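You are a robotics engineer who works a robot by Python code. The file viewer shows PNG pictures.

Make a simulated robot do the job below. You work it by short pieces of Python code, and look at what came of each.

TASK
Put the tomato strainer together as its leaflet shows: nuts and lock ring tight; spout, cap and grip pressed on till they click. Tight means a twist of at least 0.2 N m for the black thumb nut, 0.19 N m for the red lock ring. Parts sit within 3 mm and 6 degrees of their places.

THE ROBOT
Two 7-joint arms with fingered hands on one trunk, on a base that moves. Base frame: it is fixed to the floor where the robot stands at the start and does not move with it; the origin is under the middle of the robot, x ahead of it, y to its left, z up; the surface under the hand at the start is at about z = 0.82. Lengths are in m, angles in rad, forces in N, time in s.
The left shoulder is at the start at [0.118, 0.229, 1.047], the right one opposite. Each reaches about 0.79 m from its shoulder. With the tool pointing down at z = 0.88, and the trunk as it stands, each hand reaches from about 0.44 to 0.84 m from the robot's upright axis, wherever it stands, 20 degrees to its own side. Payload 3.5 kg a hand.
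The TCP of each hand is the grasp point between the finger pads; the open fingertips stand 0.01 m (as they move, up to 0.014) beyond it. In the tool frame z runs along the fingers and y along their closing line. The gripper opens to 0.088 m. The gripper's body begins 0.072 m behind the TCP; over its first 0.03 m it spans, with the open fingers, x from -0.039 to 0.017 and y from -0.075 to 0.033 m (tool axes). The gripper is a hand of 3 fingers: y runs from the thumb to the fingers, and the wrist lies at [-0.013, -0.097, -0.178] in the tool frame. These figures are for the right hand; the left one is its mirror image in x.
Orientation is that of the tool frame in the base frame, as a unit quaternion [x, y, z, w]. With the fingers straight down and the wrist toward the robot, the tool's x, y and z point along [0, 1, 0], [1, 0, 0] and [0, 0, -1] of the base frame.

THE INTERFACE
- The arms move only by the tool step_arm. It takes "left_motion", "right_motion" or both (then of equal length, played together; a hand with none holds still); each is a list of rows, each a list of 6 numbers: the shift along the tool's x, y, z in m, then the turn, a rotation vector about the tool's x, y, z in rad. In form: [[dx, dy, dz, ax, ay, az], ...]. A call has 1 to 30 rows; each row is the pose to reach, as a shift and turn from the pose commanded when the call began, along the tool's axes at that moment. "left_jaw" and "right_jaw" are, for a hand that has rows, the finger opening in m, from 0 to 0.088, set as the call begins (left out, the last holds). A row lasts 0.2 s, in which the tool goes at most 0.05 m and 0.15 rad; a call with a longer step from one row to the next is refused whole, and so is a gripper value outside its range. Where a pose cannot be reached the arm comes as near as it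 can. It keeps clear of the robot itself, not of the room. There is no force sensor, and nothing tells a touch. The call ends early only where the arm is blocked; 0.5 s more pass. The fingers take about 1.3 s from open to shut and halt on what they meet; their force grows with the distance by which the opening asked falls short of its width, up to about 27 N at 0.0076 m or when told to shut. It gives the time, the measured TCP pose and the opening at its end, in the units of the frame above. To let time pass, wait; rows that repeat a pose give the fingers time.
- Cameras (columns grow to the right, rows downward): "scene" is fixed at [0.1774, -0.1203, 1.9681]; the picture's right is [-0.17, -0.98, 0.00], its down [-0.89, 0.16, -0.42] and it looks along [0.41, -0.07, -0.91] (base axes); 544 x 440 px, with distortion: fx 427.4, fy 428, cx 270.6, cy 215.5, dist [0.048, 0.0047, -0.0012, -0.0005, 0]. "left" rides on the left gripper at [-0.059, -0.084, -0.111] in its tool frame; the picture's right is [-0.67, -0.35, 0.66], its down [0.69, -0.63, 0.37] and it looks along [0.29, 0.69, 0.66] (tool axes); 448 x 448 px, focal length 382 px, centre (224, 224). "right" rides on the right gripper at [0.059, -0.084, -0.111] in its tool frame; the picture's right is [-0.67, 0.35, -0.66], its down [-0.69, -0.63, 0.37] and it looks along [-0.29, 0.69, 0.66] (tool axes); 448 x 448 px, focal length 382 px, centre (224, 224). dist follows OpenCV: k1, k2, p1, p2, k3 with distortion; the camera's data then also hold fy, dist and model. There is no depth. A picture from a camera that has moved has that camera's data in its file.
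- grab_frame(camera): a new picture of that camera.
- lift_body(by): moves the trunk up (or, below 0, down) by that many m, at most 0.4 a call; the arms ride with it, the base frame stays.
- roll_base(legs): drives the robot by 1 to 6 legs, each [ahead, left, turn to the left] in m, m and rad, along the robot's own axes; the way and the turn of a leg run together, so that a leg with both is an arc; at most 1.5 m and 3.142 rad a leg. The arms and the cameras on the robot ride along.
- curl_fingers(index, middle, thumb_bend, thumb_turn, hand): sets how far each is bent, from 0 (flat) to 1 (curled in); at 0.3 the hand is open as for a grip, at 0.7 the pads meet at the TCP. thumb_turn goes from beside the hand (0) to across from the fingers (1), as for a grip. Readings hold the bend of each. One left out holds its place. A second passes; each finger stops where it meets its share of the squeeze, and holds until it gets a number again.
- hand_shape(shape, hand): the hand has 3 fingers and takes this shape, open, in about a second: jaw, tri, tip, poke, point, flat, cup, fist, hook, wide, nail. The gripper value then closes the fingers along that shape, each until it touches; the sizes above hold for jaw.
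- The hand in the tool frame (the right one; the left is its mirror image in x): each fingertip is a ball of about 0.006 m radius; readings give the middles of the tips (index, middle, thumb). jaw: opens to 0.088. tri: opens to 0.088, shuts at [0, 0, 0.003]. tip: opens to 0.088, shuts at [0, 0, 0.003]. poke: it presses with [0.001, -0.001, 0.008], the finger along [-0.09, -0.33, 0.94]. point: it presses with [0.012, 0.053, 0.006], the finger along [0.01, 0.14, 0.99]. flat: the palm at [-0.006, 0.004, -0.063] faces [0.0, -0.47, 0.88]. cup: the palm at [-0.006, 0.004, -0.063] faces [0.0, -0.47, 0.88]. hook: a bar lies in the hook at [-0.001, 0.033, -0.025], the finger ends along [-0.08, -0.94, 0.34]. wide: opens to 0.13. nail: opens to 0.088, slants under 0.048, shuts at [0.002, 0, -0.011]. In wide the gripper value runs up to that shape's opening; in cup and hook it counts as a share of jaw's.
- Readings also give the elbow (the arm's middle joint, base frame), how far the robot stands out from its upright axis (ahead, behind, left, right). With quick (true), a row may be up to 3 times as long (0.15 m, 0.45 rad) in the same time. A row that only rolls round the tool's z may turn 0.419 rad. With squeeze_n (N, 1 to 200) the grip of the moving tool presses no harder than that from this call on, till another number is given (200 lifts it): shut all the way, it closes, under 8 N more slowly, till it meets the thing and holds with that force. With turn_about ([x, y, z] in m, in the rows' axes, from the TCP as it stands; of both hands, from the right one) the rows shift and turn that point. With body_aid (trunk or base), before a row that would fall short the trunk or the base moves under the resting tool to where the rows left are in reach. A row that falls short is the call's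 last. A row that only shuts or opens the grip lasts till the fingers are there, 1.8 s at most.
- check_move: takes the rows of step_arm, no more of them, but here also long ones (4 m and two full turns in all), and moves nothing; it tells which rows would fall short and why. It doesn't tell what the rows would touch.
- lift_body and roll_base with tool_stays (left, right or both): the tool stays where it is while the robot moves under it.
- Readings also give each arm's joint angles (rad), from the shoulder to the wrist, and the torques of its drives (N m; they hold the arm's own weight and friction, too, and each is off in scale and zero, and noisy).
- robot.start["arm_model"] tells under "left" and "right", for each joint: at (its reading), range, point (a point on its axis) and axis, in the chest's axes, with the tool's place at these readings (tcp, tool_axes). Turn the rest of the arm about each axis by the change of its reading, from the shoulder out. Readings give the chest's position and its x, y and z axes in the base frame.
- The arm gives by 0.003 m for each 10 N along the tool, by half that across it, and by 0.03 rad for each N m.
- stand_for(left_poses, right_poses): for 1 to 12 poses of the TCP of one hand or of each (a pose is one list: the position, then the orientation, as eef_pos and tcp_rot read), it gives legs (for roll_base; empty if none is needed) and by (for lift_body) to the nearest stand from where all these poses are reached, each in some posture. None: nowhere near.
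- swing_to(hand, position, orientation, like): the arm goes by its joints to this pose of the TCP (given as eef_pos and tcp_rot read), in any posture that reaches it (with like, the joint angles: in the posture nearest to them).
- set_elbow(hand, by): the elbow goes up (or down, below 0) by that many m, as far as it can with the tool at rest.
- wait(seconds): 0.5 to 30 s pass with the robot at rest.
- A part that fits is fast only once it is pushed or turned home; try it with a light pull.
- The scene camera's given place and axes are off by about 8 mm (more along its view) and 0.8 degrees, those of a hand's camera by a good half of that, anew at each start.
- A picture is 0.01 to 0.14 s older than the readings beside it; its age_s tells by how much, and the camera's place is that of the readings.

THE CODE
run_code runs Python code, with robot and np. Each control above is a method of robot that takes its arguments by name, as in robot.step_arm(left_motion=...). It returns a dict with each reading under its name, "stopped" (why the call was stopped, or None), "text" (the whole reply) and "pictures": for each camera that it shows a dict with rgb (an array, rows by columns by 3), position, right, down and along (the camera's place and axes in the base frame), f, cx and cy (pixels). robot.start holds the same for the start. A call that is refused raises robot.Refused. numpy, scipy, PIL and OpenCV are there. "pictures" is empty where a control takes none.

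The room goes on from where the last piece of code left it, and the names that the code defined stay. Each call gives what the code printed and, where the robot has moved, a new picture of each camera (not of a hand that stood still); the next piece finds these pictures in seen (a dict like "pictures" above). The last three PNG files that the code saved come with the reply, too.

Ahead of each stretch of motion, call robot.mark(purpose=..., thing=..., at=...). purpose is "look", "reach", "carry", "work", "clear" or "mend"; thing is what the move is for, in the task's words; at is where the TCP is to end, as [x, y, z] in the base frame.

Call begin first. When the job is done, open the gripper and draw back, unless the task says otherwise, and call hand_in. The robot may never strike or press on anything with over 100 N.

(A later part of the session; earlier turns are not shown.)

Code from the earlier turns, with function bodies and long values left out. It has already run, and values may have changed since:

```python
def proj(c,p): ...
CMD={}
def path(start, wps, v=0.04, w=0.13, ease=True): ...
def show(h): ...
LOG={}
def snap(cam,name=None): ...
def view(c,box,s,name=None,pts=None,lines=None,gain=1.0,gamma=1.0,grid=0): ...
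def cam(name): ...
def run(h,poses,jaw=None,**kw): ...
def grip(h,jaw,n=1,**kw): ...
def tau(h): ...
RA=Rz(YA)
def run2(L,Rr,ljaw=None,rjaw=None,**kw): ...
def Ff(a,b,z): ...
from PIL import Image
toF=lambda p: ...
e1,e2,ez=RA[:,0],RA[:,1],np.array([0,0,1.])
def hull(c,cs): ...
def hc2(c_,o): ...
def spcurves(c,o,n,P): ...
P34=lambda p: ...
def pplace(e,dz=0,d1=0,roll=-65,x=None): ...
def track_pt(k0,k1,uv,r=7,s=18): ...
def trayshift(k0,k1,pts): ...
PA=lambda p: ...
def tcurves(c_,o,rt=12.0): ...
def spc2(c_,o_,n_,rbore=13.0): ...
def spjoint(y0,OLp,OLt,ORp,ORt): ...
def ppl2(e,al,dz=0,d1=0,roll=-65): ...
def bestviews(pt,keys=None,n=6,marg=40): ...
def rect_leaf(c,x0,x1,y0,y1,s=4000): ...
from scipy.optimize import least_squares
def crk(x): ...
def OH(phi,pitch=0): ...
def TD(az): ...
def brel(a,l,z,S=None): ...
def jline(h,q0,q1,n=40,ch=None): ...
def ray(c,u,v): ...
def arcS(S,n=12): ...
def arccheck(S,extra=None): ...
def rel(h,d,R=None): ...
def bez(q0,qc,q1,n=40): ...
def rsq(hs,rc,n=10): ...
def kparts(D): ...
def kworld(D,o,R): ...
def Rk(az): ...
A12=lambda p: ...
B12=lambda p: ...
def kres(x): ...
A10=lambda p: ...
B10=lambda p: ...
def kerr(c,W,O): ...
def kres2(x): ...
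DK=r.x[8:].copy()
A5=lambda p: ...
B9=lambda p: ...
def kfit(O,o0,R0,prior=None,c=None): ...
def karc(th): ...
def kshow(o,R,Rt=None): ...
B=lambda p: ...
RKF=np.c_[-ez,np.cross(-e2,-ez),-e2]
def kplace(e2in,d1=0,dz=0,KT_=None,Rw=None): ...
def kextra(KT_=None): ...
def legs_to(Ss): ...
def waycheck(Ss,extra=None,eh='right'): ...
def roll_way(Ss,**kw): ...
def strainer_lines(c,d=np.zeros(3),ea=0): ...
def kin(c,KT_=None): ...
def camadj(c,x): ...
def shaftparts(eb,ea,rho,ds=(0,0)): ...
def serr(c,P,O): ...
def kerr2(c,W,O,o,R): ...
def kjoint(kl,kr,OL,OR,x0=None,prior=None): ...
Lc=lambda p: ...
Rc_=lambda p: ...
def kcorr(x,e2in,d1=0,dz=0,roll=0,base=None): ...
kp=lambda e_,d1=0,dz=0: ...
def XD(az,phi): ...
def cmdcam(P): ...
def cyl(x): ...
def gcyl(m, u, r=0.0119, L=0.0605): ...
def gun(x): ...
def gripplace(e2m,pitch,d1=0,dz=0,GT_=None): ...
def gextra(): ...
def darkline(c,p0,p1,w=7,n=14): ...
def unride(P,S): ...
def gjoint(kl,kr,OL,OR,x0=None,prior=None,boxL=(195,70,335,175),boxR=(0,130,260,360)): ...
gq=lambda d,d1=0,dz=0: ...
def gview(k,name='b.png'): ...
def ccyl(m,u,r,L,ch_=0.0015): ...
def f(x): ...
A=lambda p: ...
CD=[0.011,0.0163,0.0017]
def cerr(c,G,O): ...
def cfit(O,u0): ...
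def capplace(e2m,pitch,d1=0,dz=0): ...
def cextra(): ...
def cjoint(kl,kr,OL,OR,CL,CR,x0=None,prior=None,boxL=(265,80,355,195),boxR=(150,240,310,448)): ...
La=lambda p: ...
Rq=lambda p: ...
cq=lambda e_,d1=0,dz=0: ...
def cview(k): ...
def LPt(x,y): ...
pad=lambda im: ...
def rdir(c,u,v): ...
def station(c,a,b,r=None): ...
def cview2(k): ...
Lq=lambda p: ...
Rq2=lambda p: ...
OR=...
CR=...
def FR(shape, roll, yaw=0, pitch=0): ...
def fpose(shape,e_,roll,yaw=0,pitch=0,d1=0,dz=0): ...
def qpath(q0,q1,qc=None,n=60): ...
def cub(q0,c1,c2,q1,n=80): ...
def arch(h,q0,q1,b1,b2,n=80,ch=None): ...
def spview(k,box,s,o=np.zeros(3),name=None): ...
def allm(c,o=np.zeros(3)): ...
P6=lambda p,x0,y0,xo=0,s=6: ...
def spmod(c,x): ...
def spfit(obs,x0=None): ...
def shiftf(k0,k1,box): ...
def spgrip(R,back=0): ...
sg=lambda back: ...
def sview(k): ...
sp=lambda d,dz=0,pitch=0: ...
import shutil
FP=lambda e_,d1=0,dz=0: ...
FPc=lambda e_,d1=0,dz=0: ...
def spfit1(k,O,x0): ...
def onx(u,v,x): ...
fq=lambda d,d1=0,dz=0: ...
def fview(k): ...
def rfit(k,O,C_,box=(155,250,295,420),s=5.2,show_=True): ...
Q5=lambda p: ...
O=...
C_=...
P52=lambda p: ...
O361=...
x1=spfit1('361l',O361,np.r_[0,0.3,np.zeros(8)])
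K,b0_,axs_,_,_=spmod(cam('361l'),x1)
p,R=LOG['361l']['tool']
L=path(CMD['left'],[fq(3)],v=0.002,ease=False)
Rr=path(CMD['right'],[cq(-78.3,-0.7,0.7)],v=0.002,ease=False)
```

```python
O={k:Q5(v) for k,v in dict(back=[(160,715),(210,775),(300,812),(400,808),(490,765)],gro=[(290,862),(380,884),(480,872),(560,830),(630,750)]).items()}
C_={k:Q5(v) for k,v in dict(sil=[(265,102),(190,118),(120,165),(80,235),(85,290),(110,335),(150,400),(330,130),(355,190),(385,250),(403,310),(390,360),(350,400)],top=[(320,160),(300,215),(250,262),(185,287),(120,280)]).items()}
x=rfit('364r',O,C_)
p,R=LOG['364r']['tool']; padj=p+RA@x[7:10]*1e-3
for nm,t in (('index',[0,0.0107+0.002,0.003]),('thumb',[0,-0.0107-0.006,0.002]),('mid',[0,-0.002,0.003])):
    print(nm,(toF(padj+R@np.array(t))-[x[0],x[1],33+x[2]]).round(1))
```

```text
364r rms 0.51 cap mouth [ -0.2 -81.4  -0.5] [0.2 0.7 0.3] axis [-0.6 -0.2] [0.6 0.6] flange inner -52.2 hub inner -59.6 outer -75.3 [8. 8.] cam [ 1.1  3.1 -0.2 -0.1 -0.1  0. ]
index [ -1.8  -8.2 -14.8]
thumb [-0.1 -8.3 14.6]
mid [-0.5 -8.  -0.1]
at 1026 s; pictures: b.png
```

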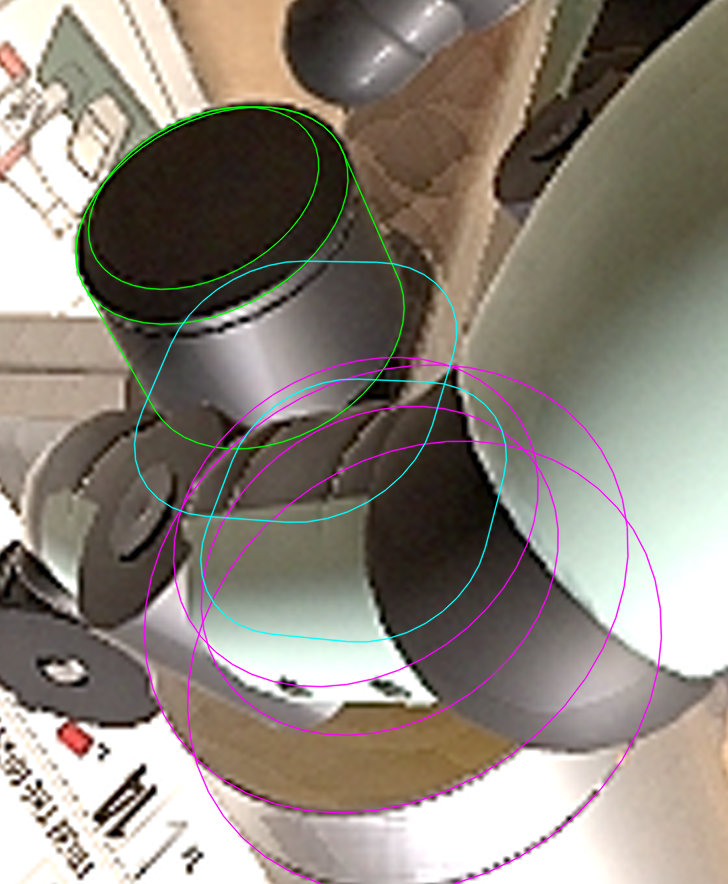

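```python
r=run('right',[cq(-85.8,-0.5,0.7)],jaw=0.026); r=grip('right',0.0,squeeze_n=10); tr=tau('right')
fview('365'); shutil.copy('b.png','a.png')
robot.mark(purpose='work',thing='cap',at=cq(-80,-0.5,0.7)[0].round(4).tolist())
L=path(CMD['left'],[fq(6.5)],v=0.001,ease=False); Rr=path(CMD['right'],[cq(-80.3,-0.5,0.7)],v=0.0012,ease=False)
r=run2(L,Rr); fview('366')
```

```text
right t 1027.7 pos [ 0.5592 -0.7643  0.9882] err [ 1.8964 -0.4315 -1.6054] rot err [ 0.0727 -0.0179  0.0239] gap 0.0189 
   q [1.517, 1.597, -1.054, 1.508, -1.241, 1.084, -0.881] tau [7.45, 8.0, 5.28, -0.25, 0.19, -0.31, -0.02]
tips [[-0.0004, 0.0137, 0.0031], [-0.0066, -0.0035, -0.0432], [0.0006, -0.0154, 0.0021]] bend [0.63, 0.97, 0.61, 1.0]
365 FL [-0.3  3.   0.7] FR [0. 0. 0.] tipL [-3.4 45.   3.7] tipsR [[-0.4, 13.7, 3.1], [0.6, -15.4, 2.1]] [-39.  179.8  61.1] [ -2.8 -96.7  31.2]
left t 1029.2 pos [ 0.5531 -0.4867  1.0185] err [-0.8403  1.8652 -2.3258] rot err [ 0.193  -0.0127  0.5062] gap 0.0763 
   q [2.478, 0.871, -2.016, 2.128, 0.358, -0.785, -1.611] tau [12.86, 0.66, 5.63, -2.6, -0.67, -0.05, -0.09]
right t 1029.2 pos [ 0.557  -0.7605  0.9882] err [-0.9024 -2.0988 -1.6054] rot err [-0.1138  0.0106 -0.1267] gap 0.0178 
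   q [1.518, 1.599, -1.054, 1.525, -1.251, 1.075, -0.859] tau [8.52, 5.14, 5.68, 1.2, 1.01, 0.04, -0.22]
366 FL [-0.3  9.   1.5] FR [-2.7 -3.1 -0.2] tipL [-3.5 45.5  3.1] tipsR [[0.1, 12.8, 3.3], [0.6, -14.3, 2.4]] [-39.1 178.6  61.5] [ -5.4 -93.1  31.2]
at 1029 s; pictures: scene, right, a.png, b.png
```

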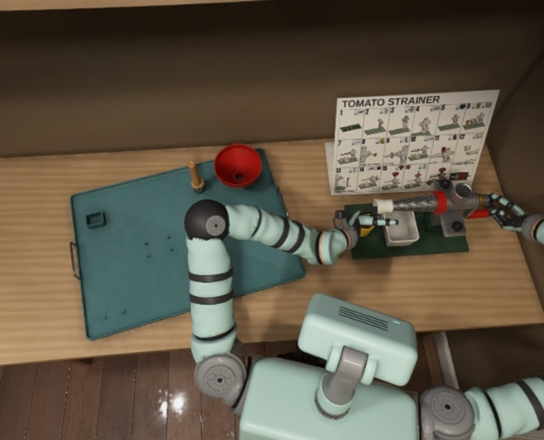

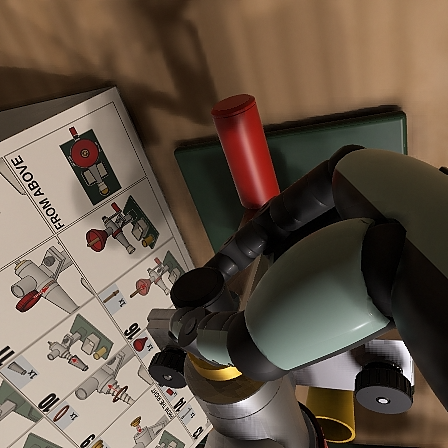

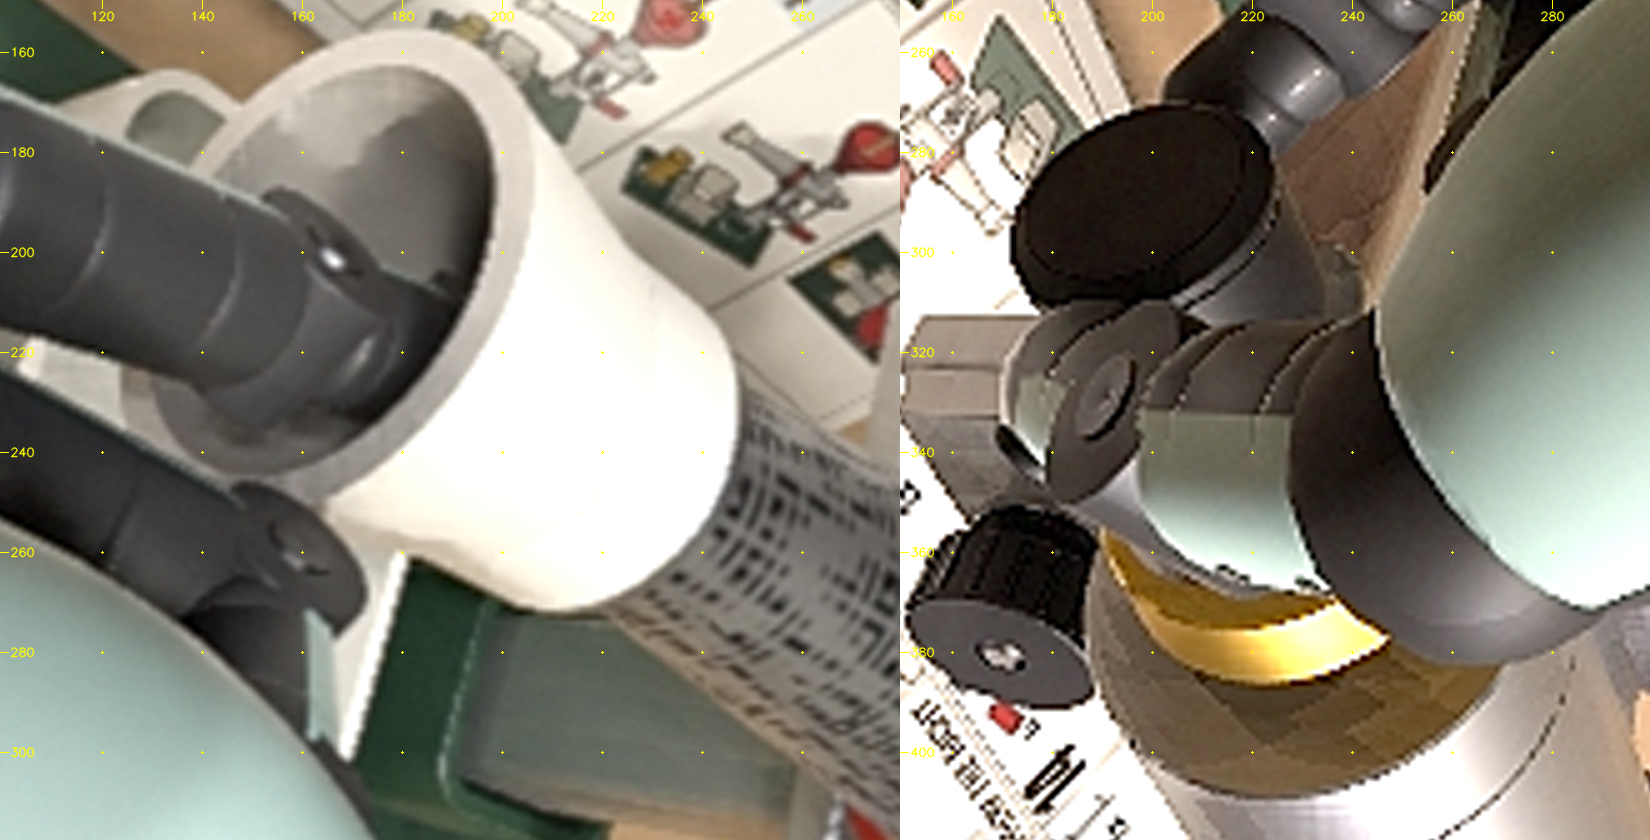

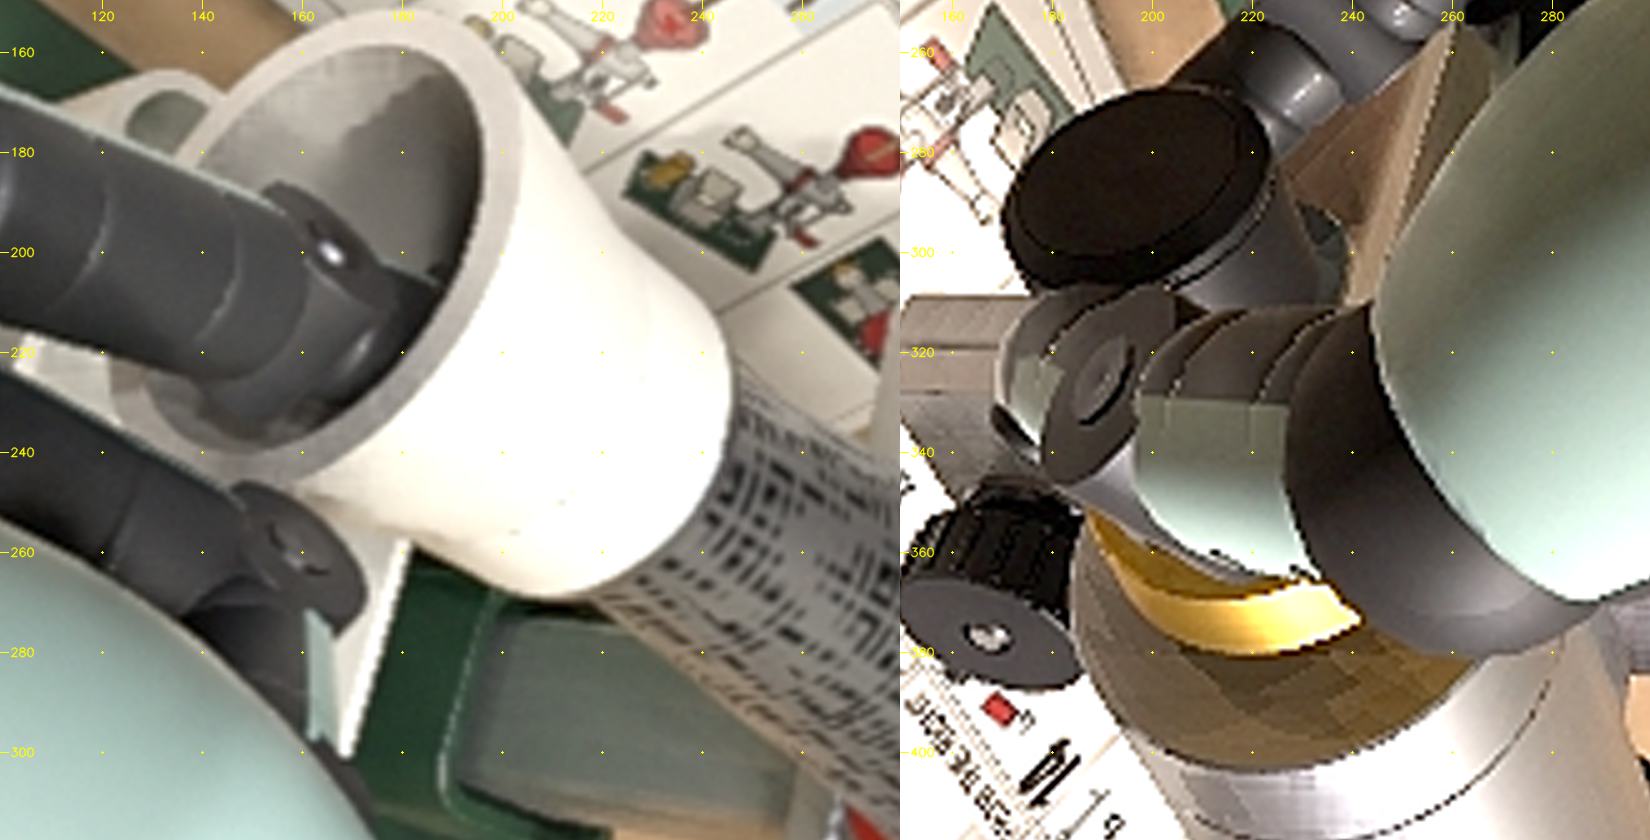

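```python
def trk_r(k,k0='365r'):
    out={}
    for n,(b,P) in dict(cap=((168,266,222,300),Ff(0,-95,33)),flange=((200,375,240,390),Ff(0,-55,49)),back=((205,398,255,420),Ff(0,-51,55))).items():
        s=shiftf(k0,k,b); c=cam(k0); j=np.ravel(proj(c,P+e2*0.001))-np.ravel(proj(c,P)); out[n]=round(float(s@j/(j@j)),2)
    print(k,out,'cap-back %.2f flange-back %.2f'%(out['cap']-out['back'],out['flange']-out['back']))
trk_r('366r')
L=path(CMD['left'],[fq(8)],v=0.001,ease=False); Rr=path(CMD['right'],[cq(-76.3,-0.5,0.7)],v=0.001,ease=False)
r=run2(L,Rr); fview('367'); trk_r('367r')
```

```text
366r {'cap': -1.75, 'flange': -4.47, 'back': -4.24} cap-back 2.49 flange-back -0.23
left t 1030.3 pos [ 0.5535 -0.487   1.0187] err [-0.277   3.0563 -2.1258] rot err [0.3927 0.0974 0.668 ] gap 0.0754 
   q [2.484, 0.869, -2.019, 2.128, 0.367, -0.784, -1.611] tau [13.21, 1.38, 7.03, -3.05, -1.14, -0.11, -0.13]
right t 1030.3 pos [ 0.558  -0.7582  0.9883] err [-0.3378 -3.7751 -1.5054] rot err [-0.1883  0.055  -0.3031] gap 0.0181 
   q [1.518, 1.604, -1.052, 1.543, -1.257, 1.063, -0.838] tau [8.62, 3.22, 5.95, 2.55, 1.5, 0.35, -0.4]
367 FL [-0.8  9.5 -0.7] FR [-3.4 -5.9  0.1] tipL [-4.7 44.9  4.3] tipsR [[0.8, 12.7, 3.1], [2.5, -14.9, 2.0]] [-38.6 178.4  61.7] [ -4.6 -90.7  31.3]
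367r {'cap': -3.83, 'flange': -7.38, 'back': -7.7} cap-back 3.87 flange-back 0.32
at 1030 s; pictures: scene, right, b.png
```

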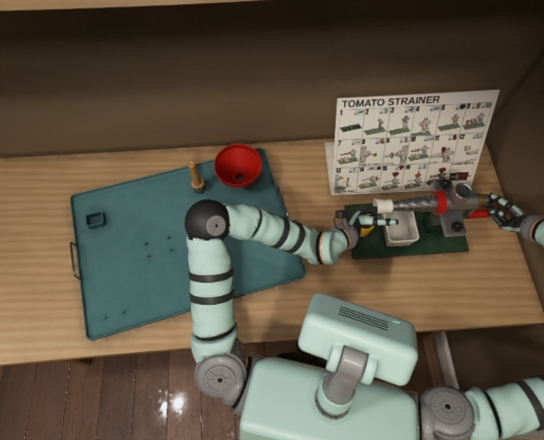

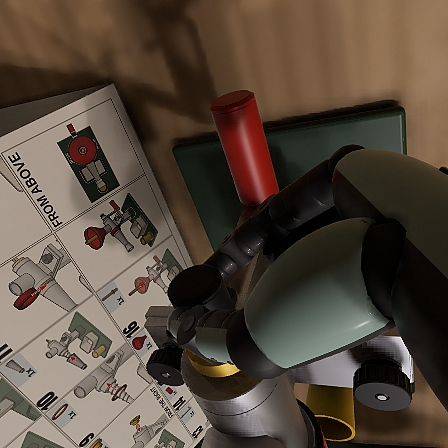

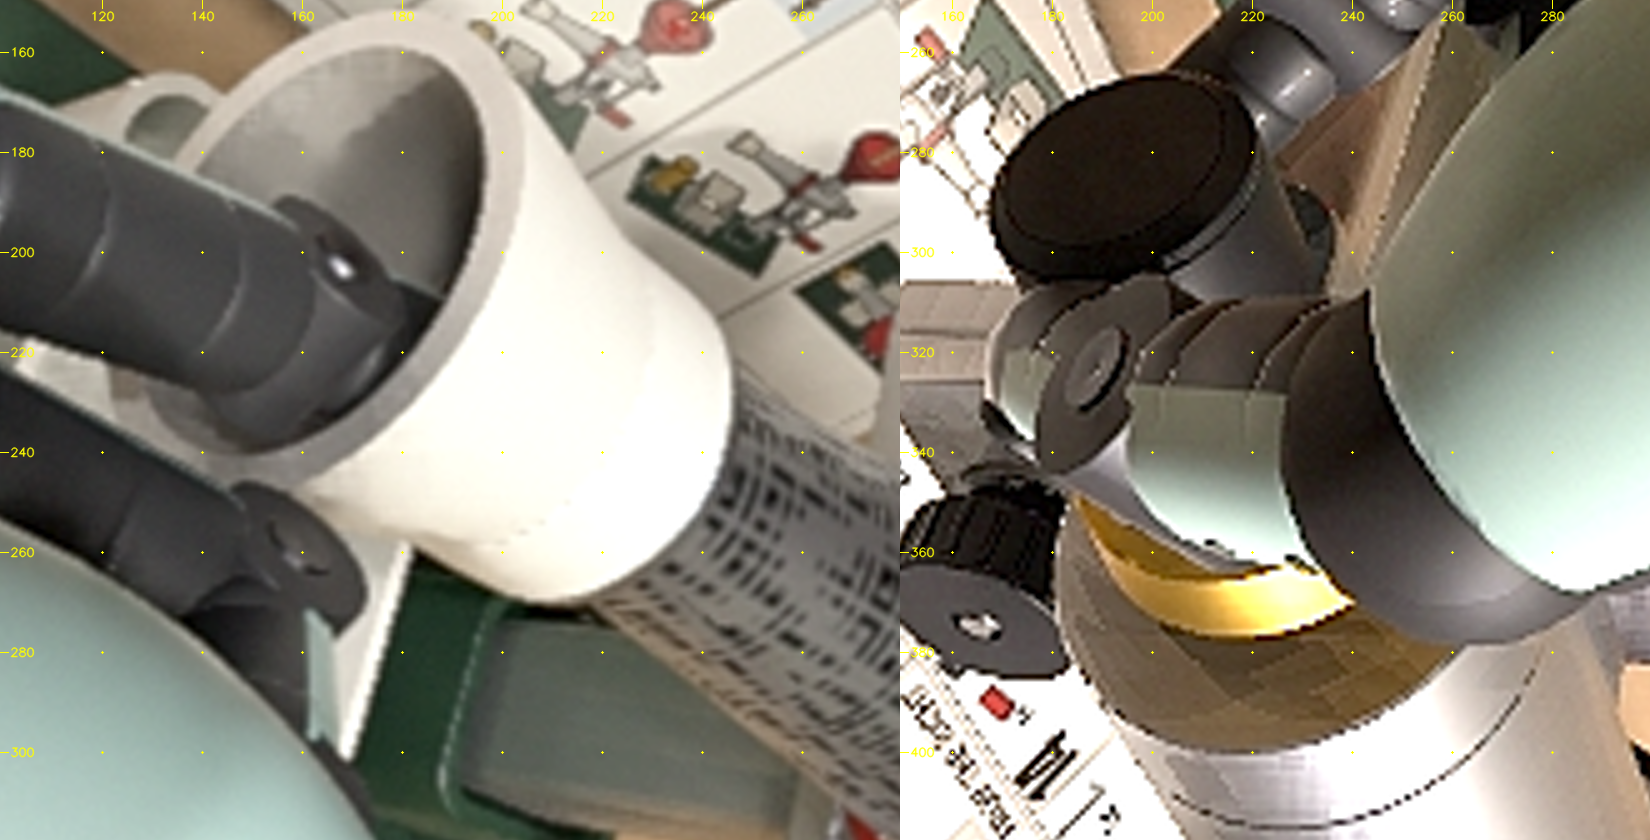

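```python
a=view(LOG['367r'],(155,250,295,420),5.2,gain=2.8,gamma=0.7,grid=10); b=view(LOG['365r'],(155,250,295,420),5.2,gain=2.8,gamma=0.7,grid=10)
Image.fromarray(np.hstack([a,b])).save('a.png')
ims=[view(LOG[k],(205,90,285,240),5,gain=1.8,gamma=0.8,grid=20) for k in ('345r','361r','365r','367r')]; Image.fromarray(np.hstack(ims)).save('b.png')
```

```text
at 1030 s; pictures: a.png, b.png
```

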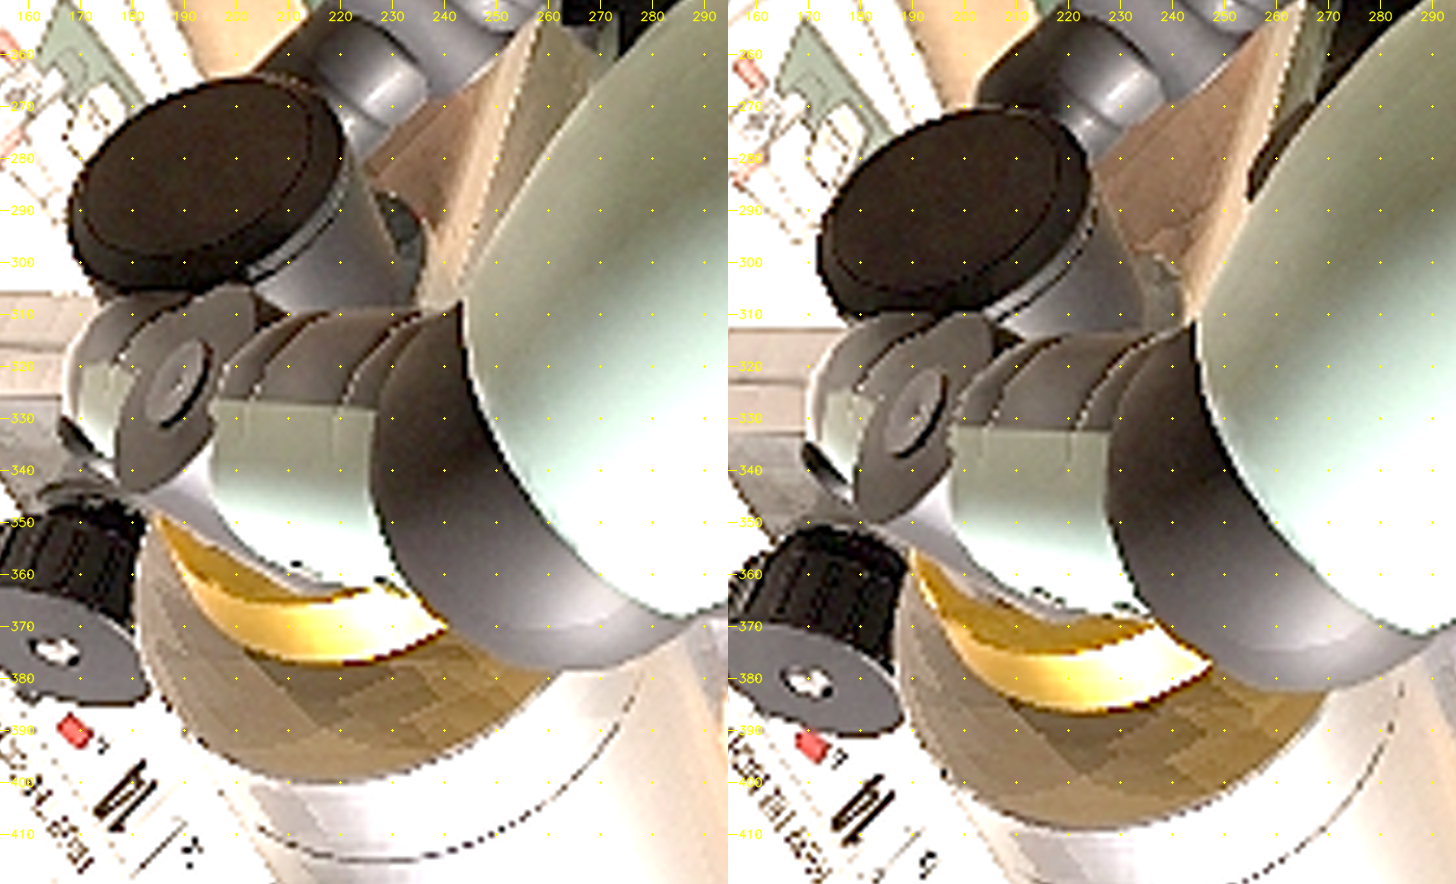

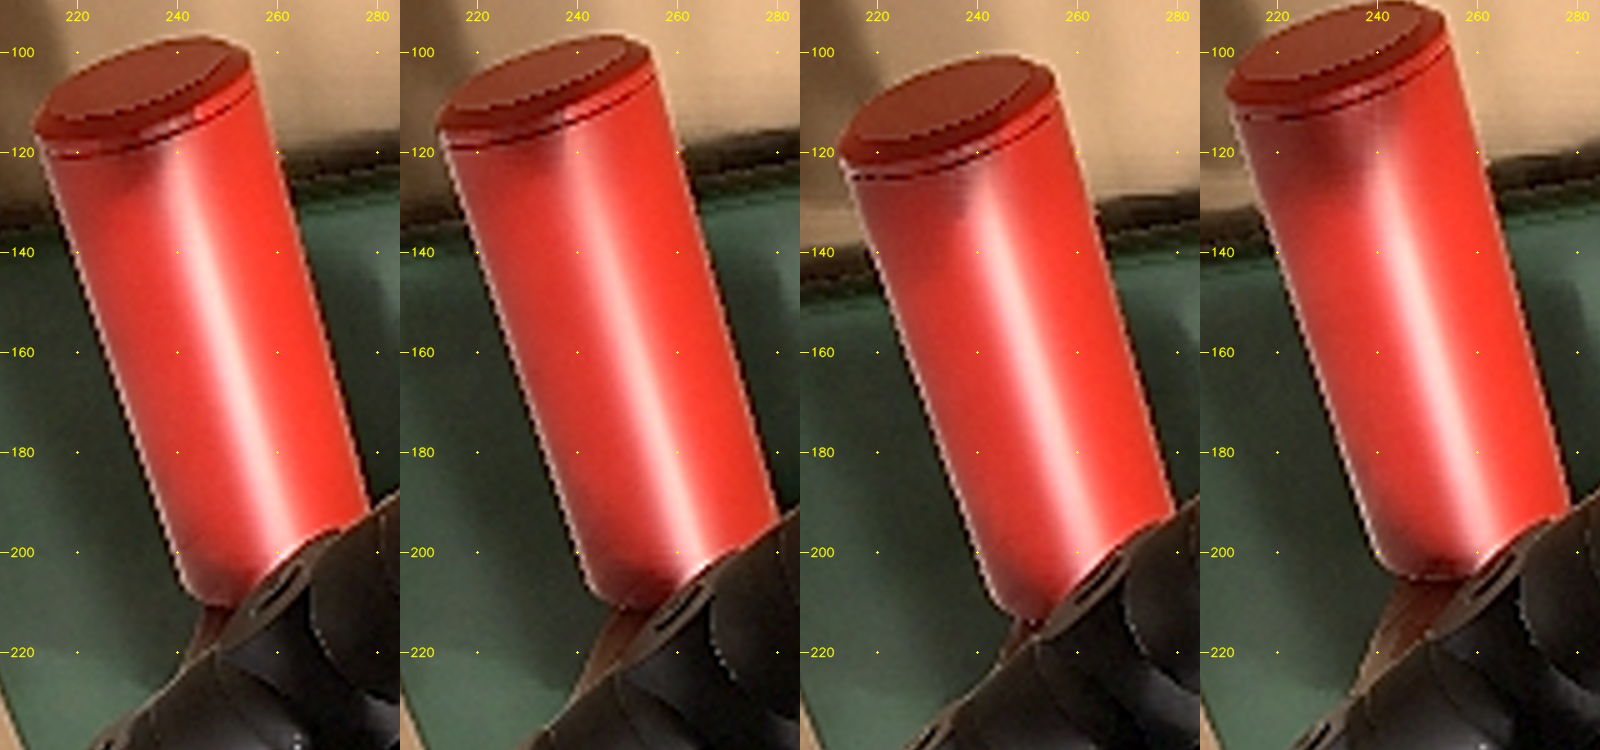

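```python
O={k:Q5(v) for k,v in dict(back=[(135,570),(138,640),(165,705),(230,762),(320,782),(420,765),(500,720),(545,680)],gro=[(262,830),(320,853),(390,860),(470,845),(550,800),(610,735),(640,685)],fi=[(215,620),(265,652),(330,664),(390,655),(440,632)],fo=[(200,572),(240,595),(290,602),(340,595)]).items()}
C_={k:Q5(v) for k,v in dict(sil=[(255,73),(180,90),(110,135),(68,205),(72,255),(95,290),(320,95),(350,150),(380,215),(403,275)],top=[(310,125),(298,175),(255,220),(190,250),(125,255),(88,235)]).items()}
rfit('367r',O,C_); shutil.copy('b.png','a.png')
Q5b=lambda p:P6(p,155,250,728,5.2)
O={k:Q5b(v) for k,v in dict(back=[(897,620),(898,690),(925,750),(990,808),(1085,829),(1190,812),(1270,765),(1320,705)],gro=[(1245,875),(1310,835),(1365,775),(1395,715)],fi=[(980,668),(1030,700),(1100,713),(1160,700),(1205,672)],fo=[(965,622),(1005,645),(1060,653),(1115,643)]).items()}
C_={k:Q5b(v) for k,v in dict(sil=[(1000,108),(925,125),(860,170),(817,240),(822,290),(1065,130),(1098,190),(1125,245),(1143,305)],top=[(1058,160),(1045,210),(1000,255),(935,285),(870,290),(833,268)]).items()}
rfit('365r',O,C_);
```

```text
367r rms 0.67 cap mouth [ -0.1 -79.5  -0.2] [0.2 0.5 0.2] axis [-1.8 -1. ] [0.6 0.7] flange inner -57.7 hub inner -59.6 outer -75.3 [0.3 8. ] cam [ 2.7  5.2  0.1 -0.3 -0.   0.3]
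365r rms 0.79 cap mouth [  0.  -83.7  -0.1] [0.2 0.7 0.3] axis [-2.5 -0.5] [0.7 0.8] flange inner -58.5 hub inner -59.6 outer -75.3 [0.4 8. ] cam [ 1.4  2.6  0.3 -0.2 -0.1  0.5]
at 1030 s; pictures: a.png, b.png
```

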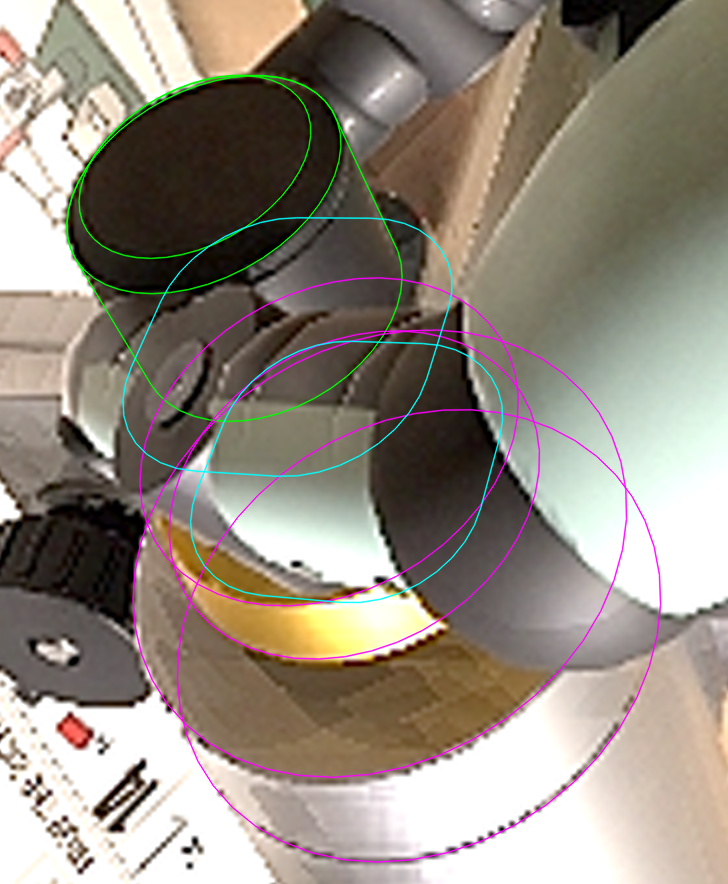

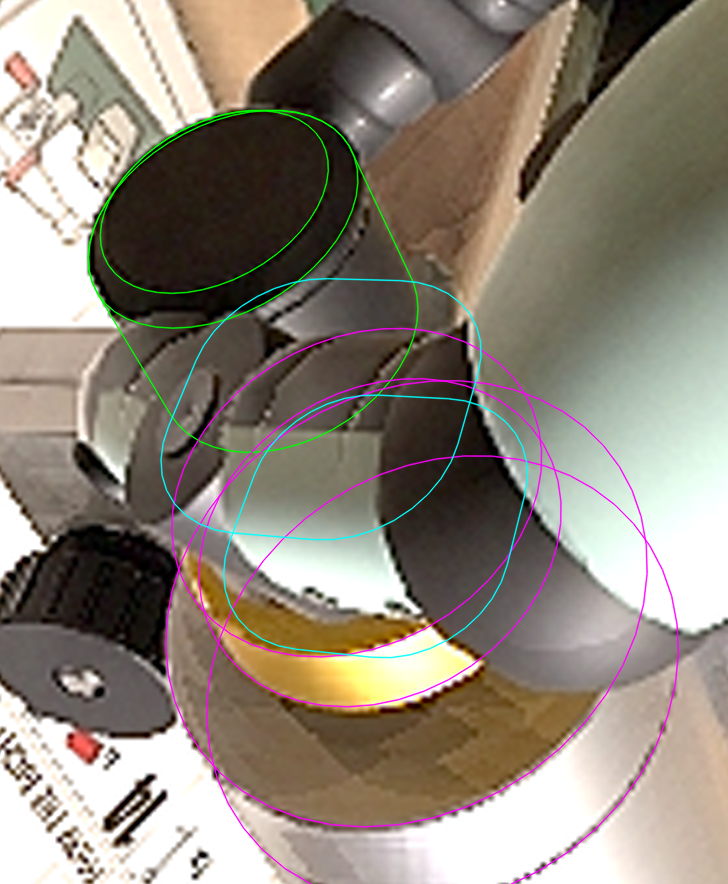

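```python
robot.mark(purpose='work',thing='cap',at=cq(-88,-0.5,0.7)[0].round(4).tolist())
L=path(CMD['left'],[fq(3.5)],v=0.0015,ease=False); Rr=path(CMD['right'],[cq(-82,-0.5,0.7)],v=0.0019,ease=False)
r=run2(L,Rr); fview('368'); trk_r('368r'); shutil.copy('b.png','a.png')
L=path(CMD['left'],[fq(0)],v=0.0015,ease=False); Rr=path(CMD['right'],[cq(-87.5,-0.5,0.4)],v=0.0014,ease=False)
r=run2(L,Rr); fview('369'); trk_r('369r')
```

```text
left t 1031.7 pos [ 0.5544 -0.4866  1.0183] err [ 0.1331 -1.017  -2.5258] rot err [0.0407 0.3057 0.2385] gap 0.0737 
   q [2.473, 0.88, -2.014, 2.131, 0.346, -0.778, -1.611] tau [12.01, 3.1, 5.31, -2.72, -0.61, -0.38, -0.07]
right t 1031.7 pos [ 0.5585 -0.7597  0.9891] err [ 0.7827  0.3911 -0.7054] rot err [0.0568 0.094  0.1371] gap 0.0165 
   q [1.517, 1.599, -1.051, 1.524, -1.248, 1.079, -0.862] tau [7.79, 7.33, 4.93, -0.19, 0.24, -0.15, -0.1]
368 FL [-0.8  2.5  0. ] FR [-1.2  0.2  0.2] tipL [-3.7 42.3  5.2] tipsR [[1.4, 12.7, 3.1], [0.1, -15.2, 1.9]] [-37.8 178.8  61.3] [ -4.  -92.2  32.1]
368r {'cap': -1.23, 'flange': -4.55, 'back': -4.79} cap-back 3.56 flange-back 0.24
left t 1033.2 pos [ 0.5532 -0.4821  1.0208] err [-1.4479  0.0038 -0.0258] rot err [-0.1287  0.1145  0.0084] gap 0.0723 
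   q [2.473, 0.892, -2.014, 2.14, 0.339, -0.777, -1.613] tau [11.79, 2.49, 4.67, -2.65, -0.34, -0.37, -0.06]
right t 1033.2 pos [ 0.5585 -0.7641  0.9884] err [ 1.3815  1.4584 -1.1054] rot err [0.0568 0.094  0.1371] gap 0.0168 
   q [1.515, 1.593, -1.049, 1.501, -1.243, 1.091, -0.885] tau [7.59, 10.36, 5.09, -1.72, -0.59, -1.03, 0.18]
369 FL [-0.8  3.5  1.3] FR [-0.   2.6 -0.4] tipL [-4.1 41.8  3.4] tipsR [[0.1, 12.8, 2.8], [-0.8, -13.7, 1.9]] [-39.5 183.2  63.8] [ -3.5 -96.6  31.4]
369r {'cap': 0.71, 'flange': -2.13, 'back': -3.59} cap-back 4.30 flange-back 1.46
at 1034 s; pictures: scene, right, left, a.png, b.png
```

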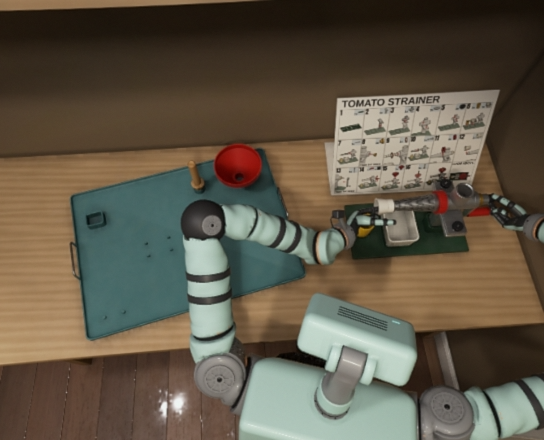

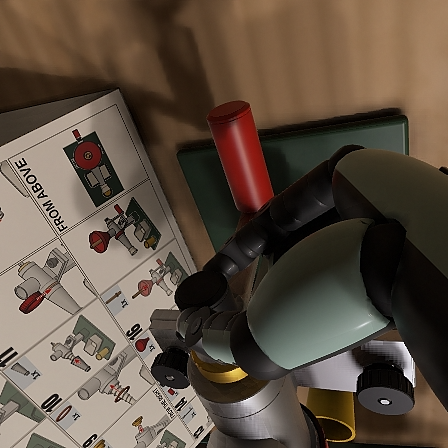

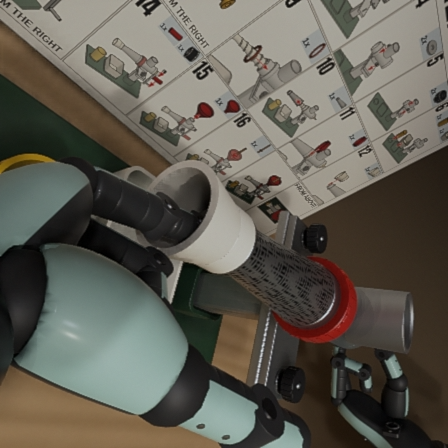

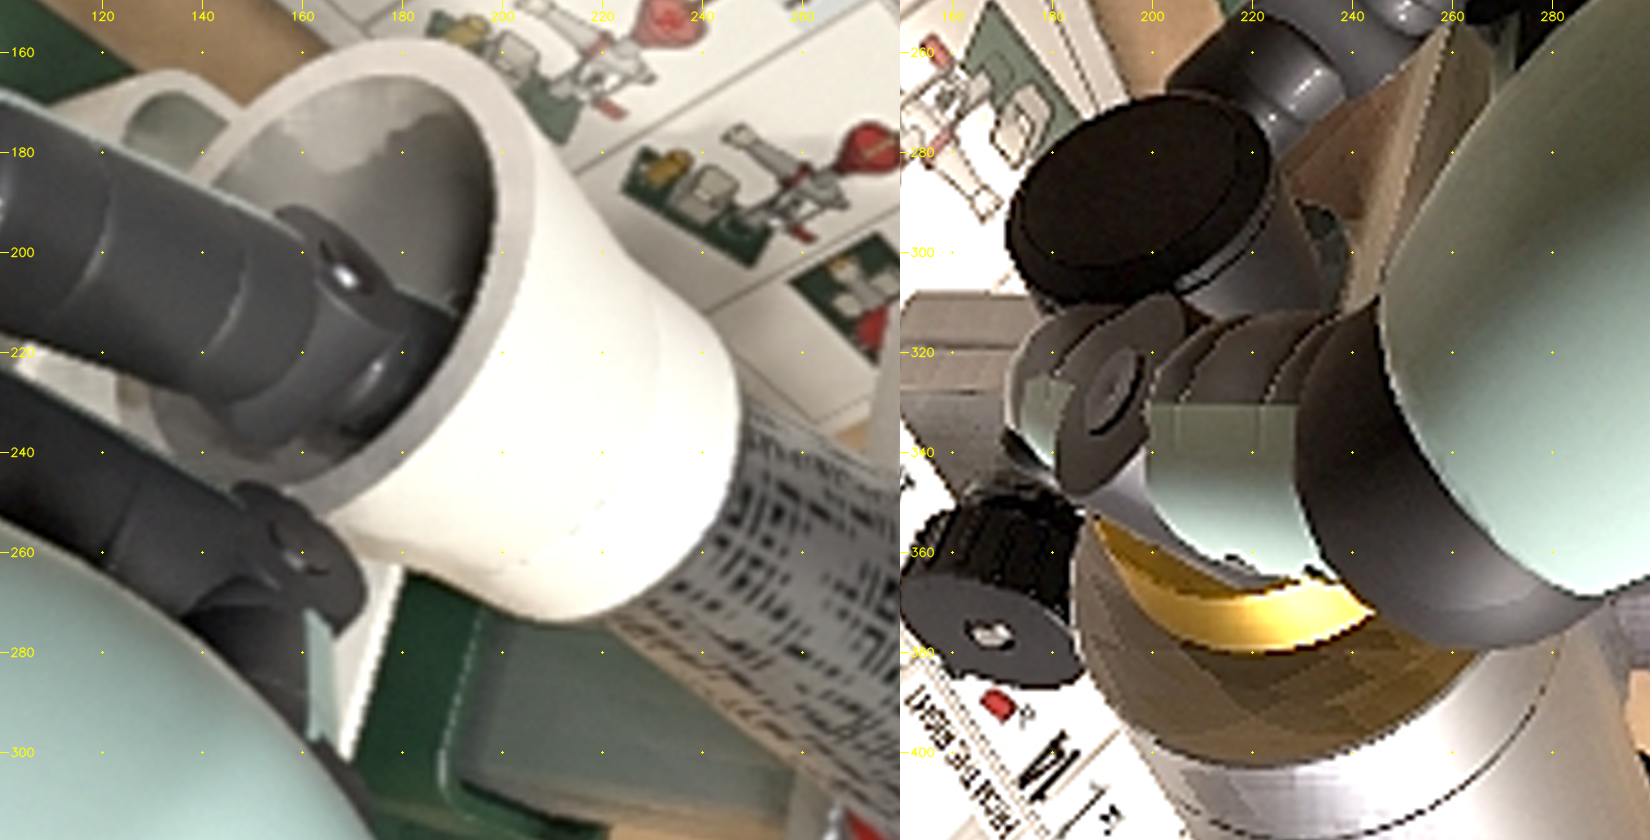

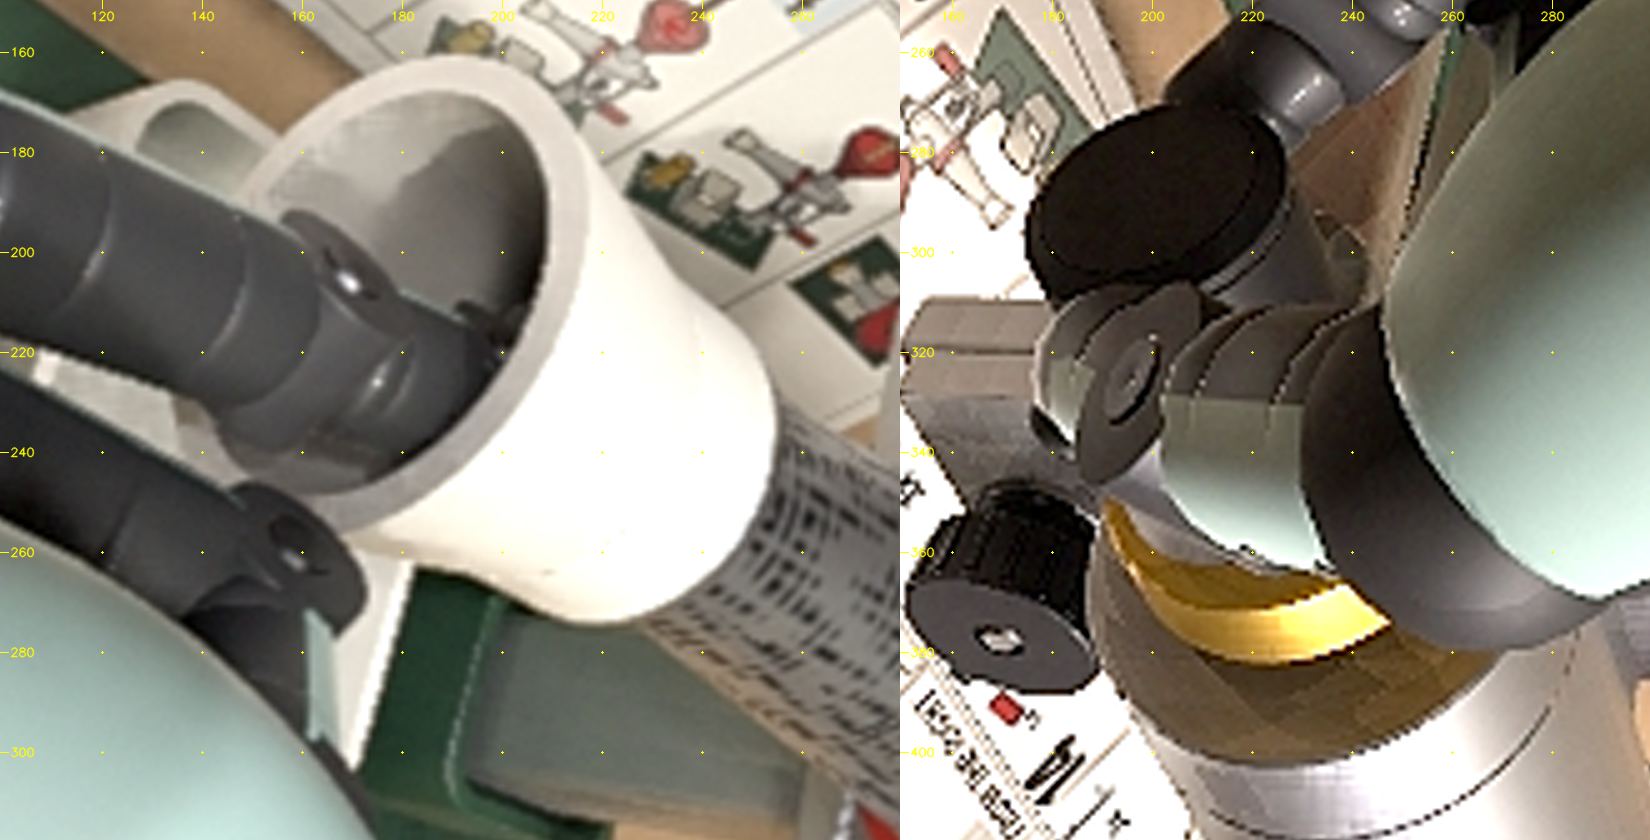

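```python
robot.mark(purpose='work',thing='cap',at=cq(-73.5,-0.5,0.7)[0].round(4).tolist())
L=path(CMD['left'],[fq(-8,1,-1),fq(-48,1,-1)],v=0.007); Rr=path(CMD['right'],[cq(-73.5,-0.5,1.0)],v=0.0018,ease=False); print(len(L),len(Rr))
r=run2(L,Rr); fview('370'); trk_r('370r')
a=view(LOG['370r'],(155,250,295,420),5.2,gain=2.8,gamma=0.7,grid=10); b=view(LOG['370l'],(170,160,310,330),5.2,gain=3,gamma=0.8,grid=10)
Image.fromarray(np.hstack([a,b])).save('b.png')
```

```text
8 8
left t 1037.1 pos [ 0.5594 -0.4356  1.0171] err [-1.4676 -1.102  -2.7258] rot err [-0.0793  0.0768  0.1211] gap 0.0723 
   q [2.47, 1.056, -2.053, 2.269, 0.269, -0.757, -1.642] tau [11.4, 2.17, 4.59, -2.24, -0.36, -0.29, -0.1]
right t 1037.1 pos [ 0.5581 -0.7536  0.9889] err [-0.5427 -1.9584 -1.2054] rot err [-0.0448 -0.0381 -0.0836] gap 0.0172 
   q [1.518, 1.6, -1.047, 1.552, -1.264, 1.063, -0.827] tau [7.93, 5.32, 4.95, 0.84, 0.63, 0.12, -0.17]
370 FL [-0.1  3.6  2.3] FR [-3.2 -2.2  0.7] tipL [-4.1 41.8  3.4] tipsR [[0.9, 11.8, 1.5], [1.1, -14.2, 2.4]] [-38.4 230.1  60.1] [ -5.  -86.2  31.9]
370r {'cap': -2.06, 'flange': -5.22, 'back': -11.1} cap-back 9.04 flange-back 5.88
at 1037 s; pictures: scene, right, left, b.png
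```

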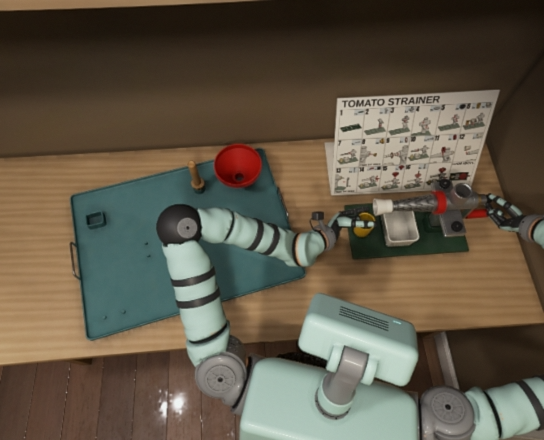

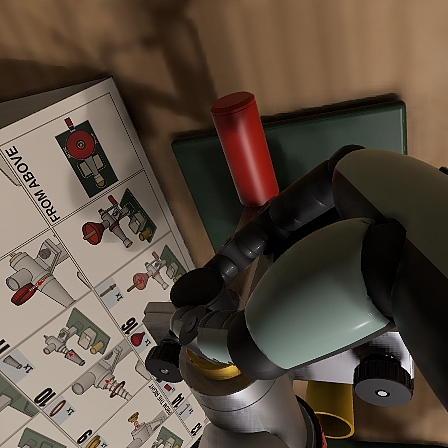

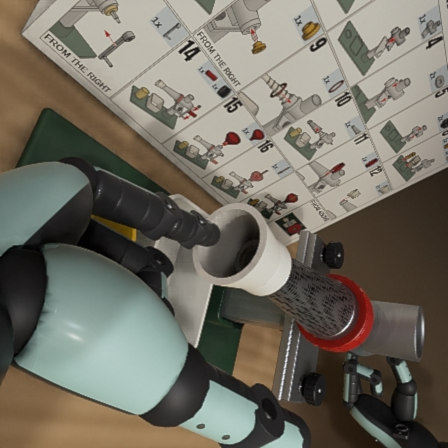

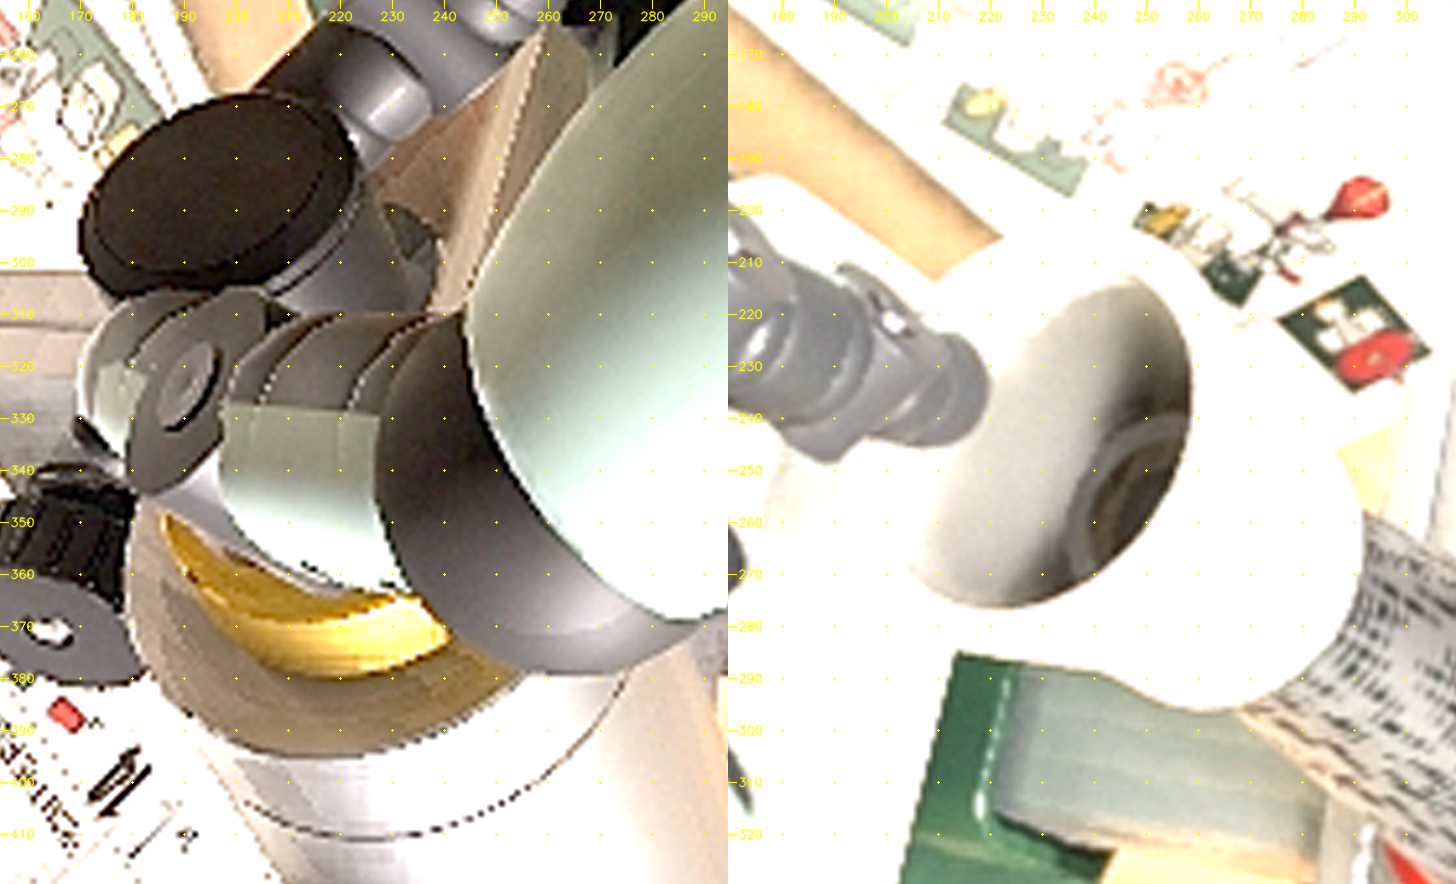

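```python
robot.mark(purpose='clear',thing='cap',at=cq(-79.2,-0.5,0.7)[0].round(4).tolist())
r=run('right',path(CMD['right'],[cq(-79.2,-0.5,0.7)],v=0.0019,ease=False)); snap('right','371r'); trk_r('371r'); show('right')
r=grip('right',0.05); snap('right','372r'); trk_r('372r')
a=view(LOG['371r'],(155,250,295,420),5.2,gain=2.8,gamma=0.7,grid=10); b=view(LOG['372r'],(155,250,295,420),5.2,gain=2.8,gamma=0.7,grid=10)
Image.fromarray(np.hstack([a,b])).save('b.png')
```

```text
371r {'cap': -0.96, 'flange': -4.7, 'back': -9.39} cap-back 8.43 flange-back 4.69
right t 1038.4 pos [ 0.559  -0.7561  0.9902] err [0.9779 1.2077 0.3946] rot err [ 0.0039  0.0308 -0.0191] gap 0.0171 
   q [1.515, 1.599, -1.045, 1.536, -1.257, 1.073, -0.845] tau [7.41, 8.67, 5.04, -0.97, 0.02, -0.36, 0.01]
right t 1040.1 pos [ 0.5594 -0.757   0.9912] err [1.3779 0.3077 1.3946] rot err [ 0.0039  0.0308 -0.0191] gap 0.0475 
   q [1.515, 1.599, -1.045, 1.534, -1.257, 1.075, -0.848] tau [7.9, 7.91, 5.22, -0.45, 0.14, -0.35, -0.03]
tips [[-0.0001, 0.0303, 0.0026], [-0.0066, -0.0032, -0.0406], [-0.0008, -0.0319, 0.0017]] bend [0.48, 0.93, 0.5, 1.0]
372r {'cap': -0.43, 'flange': 6.64, 'back': 4.38} cap-back -4.81 flange-back 2.26
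at 1040 s; pictures: scene, right, b.png
```

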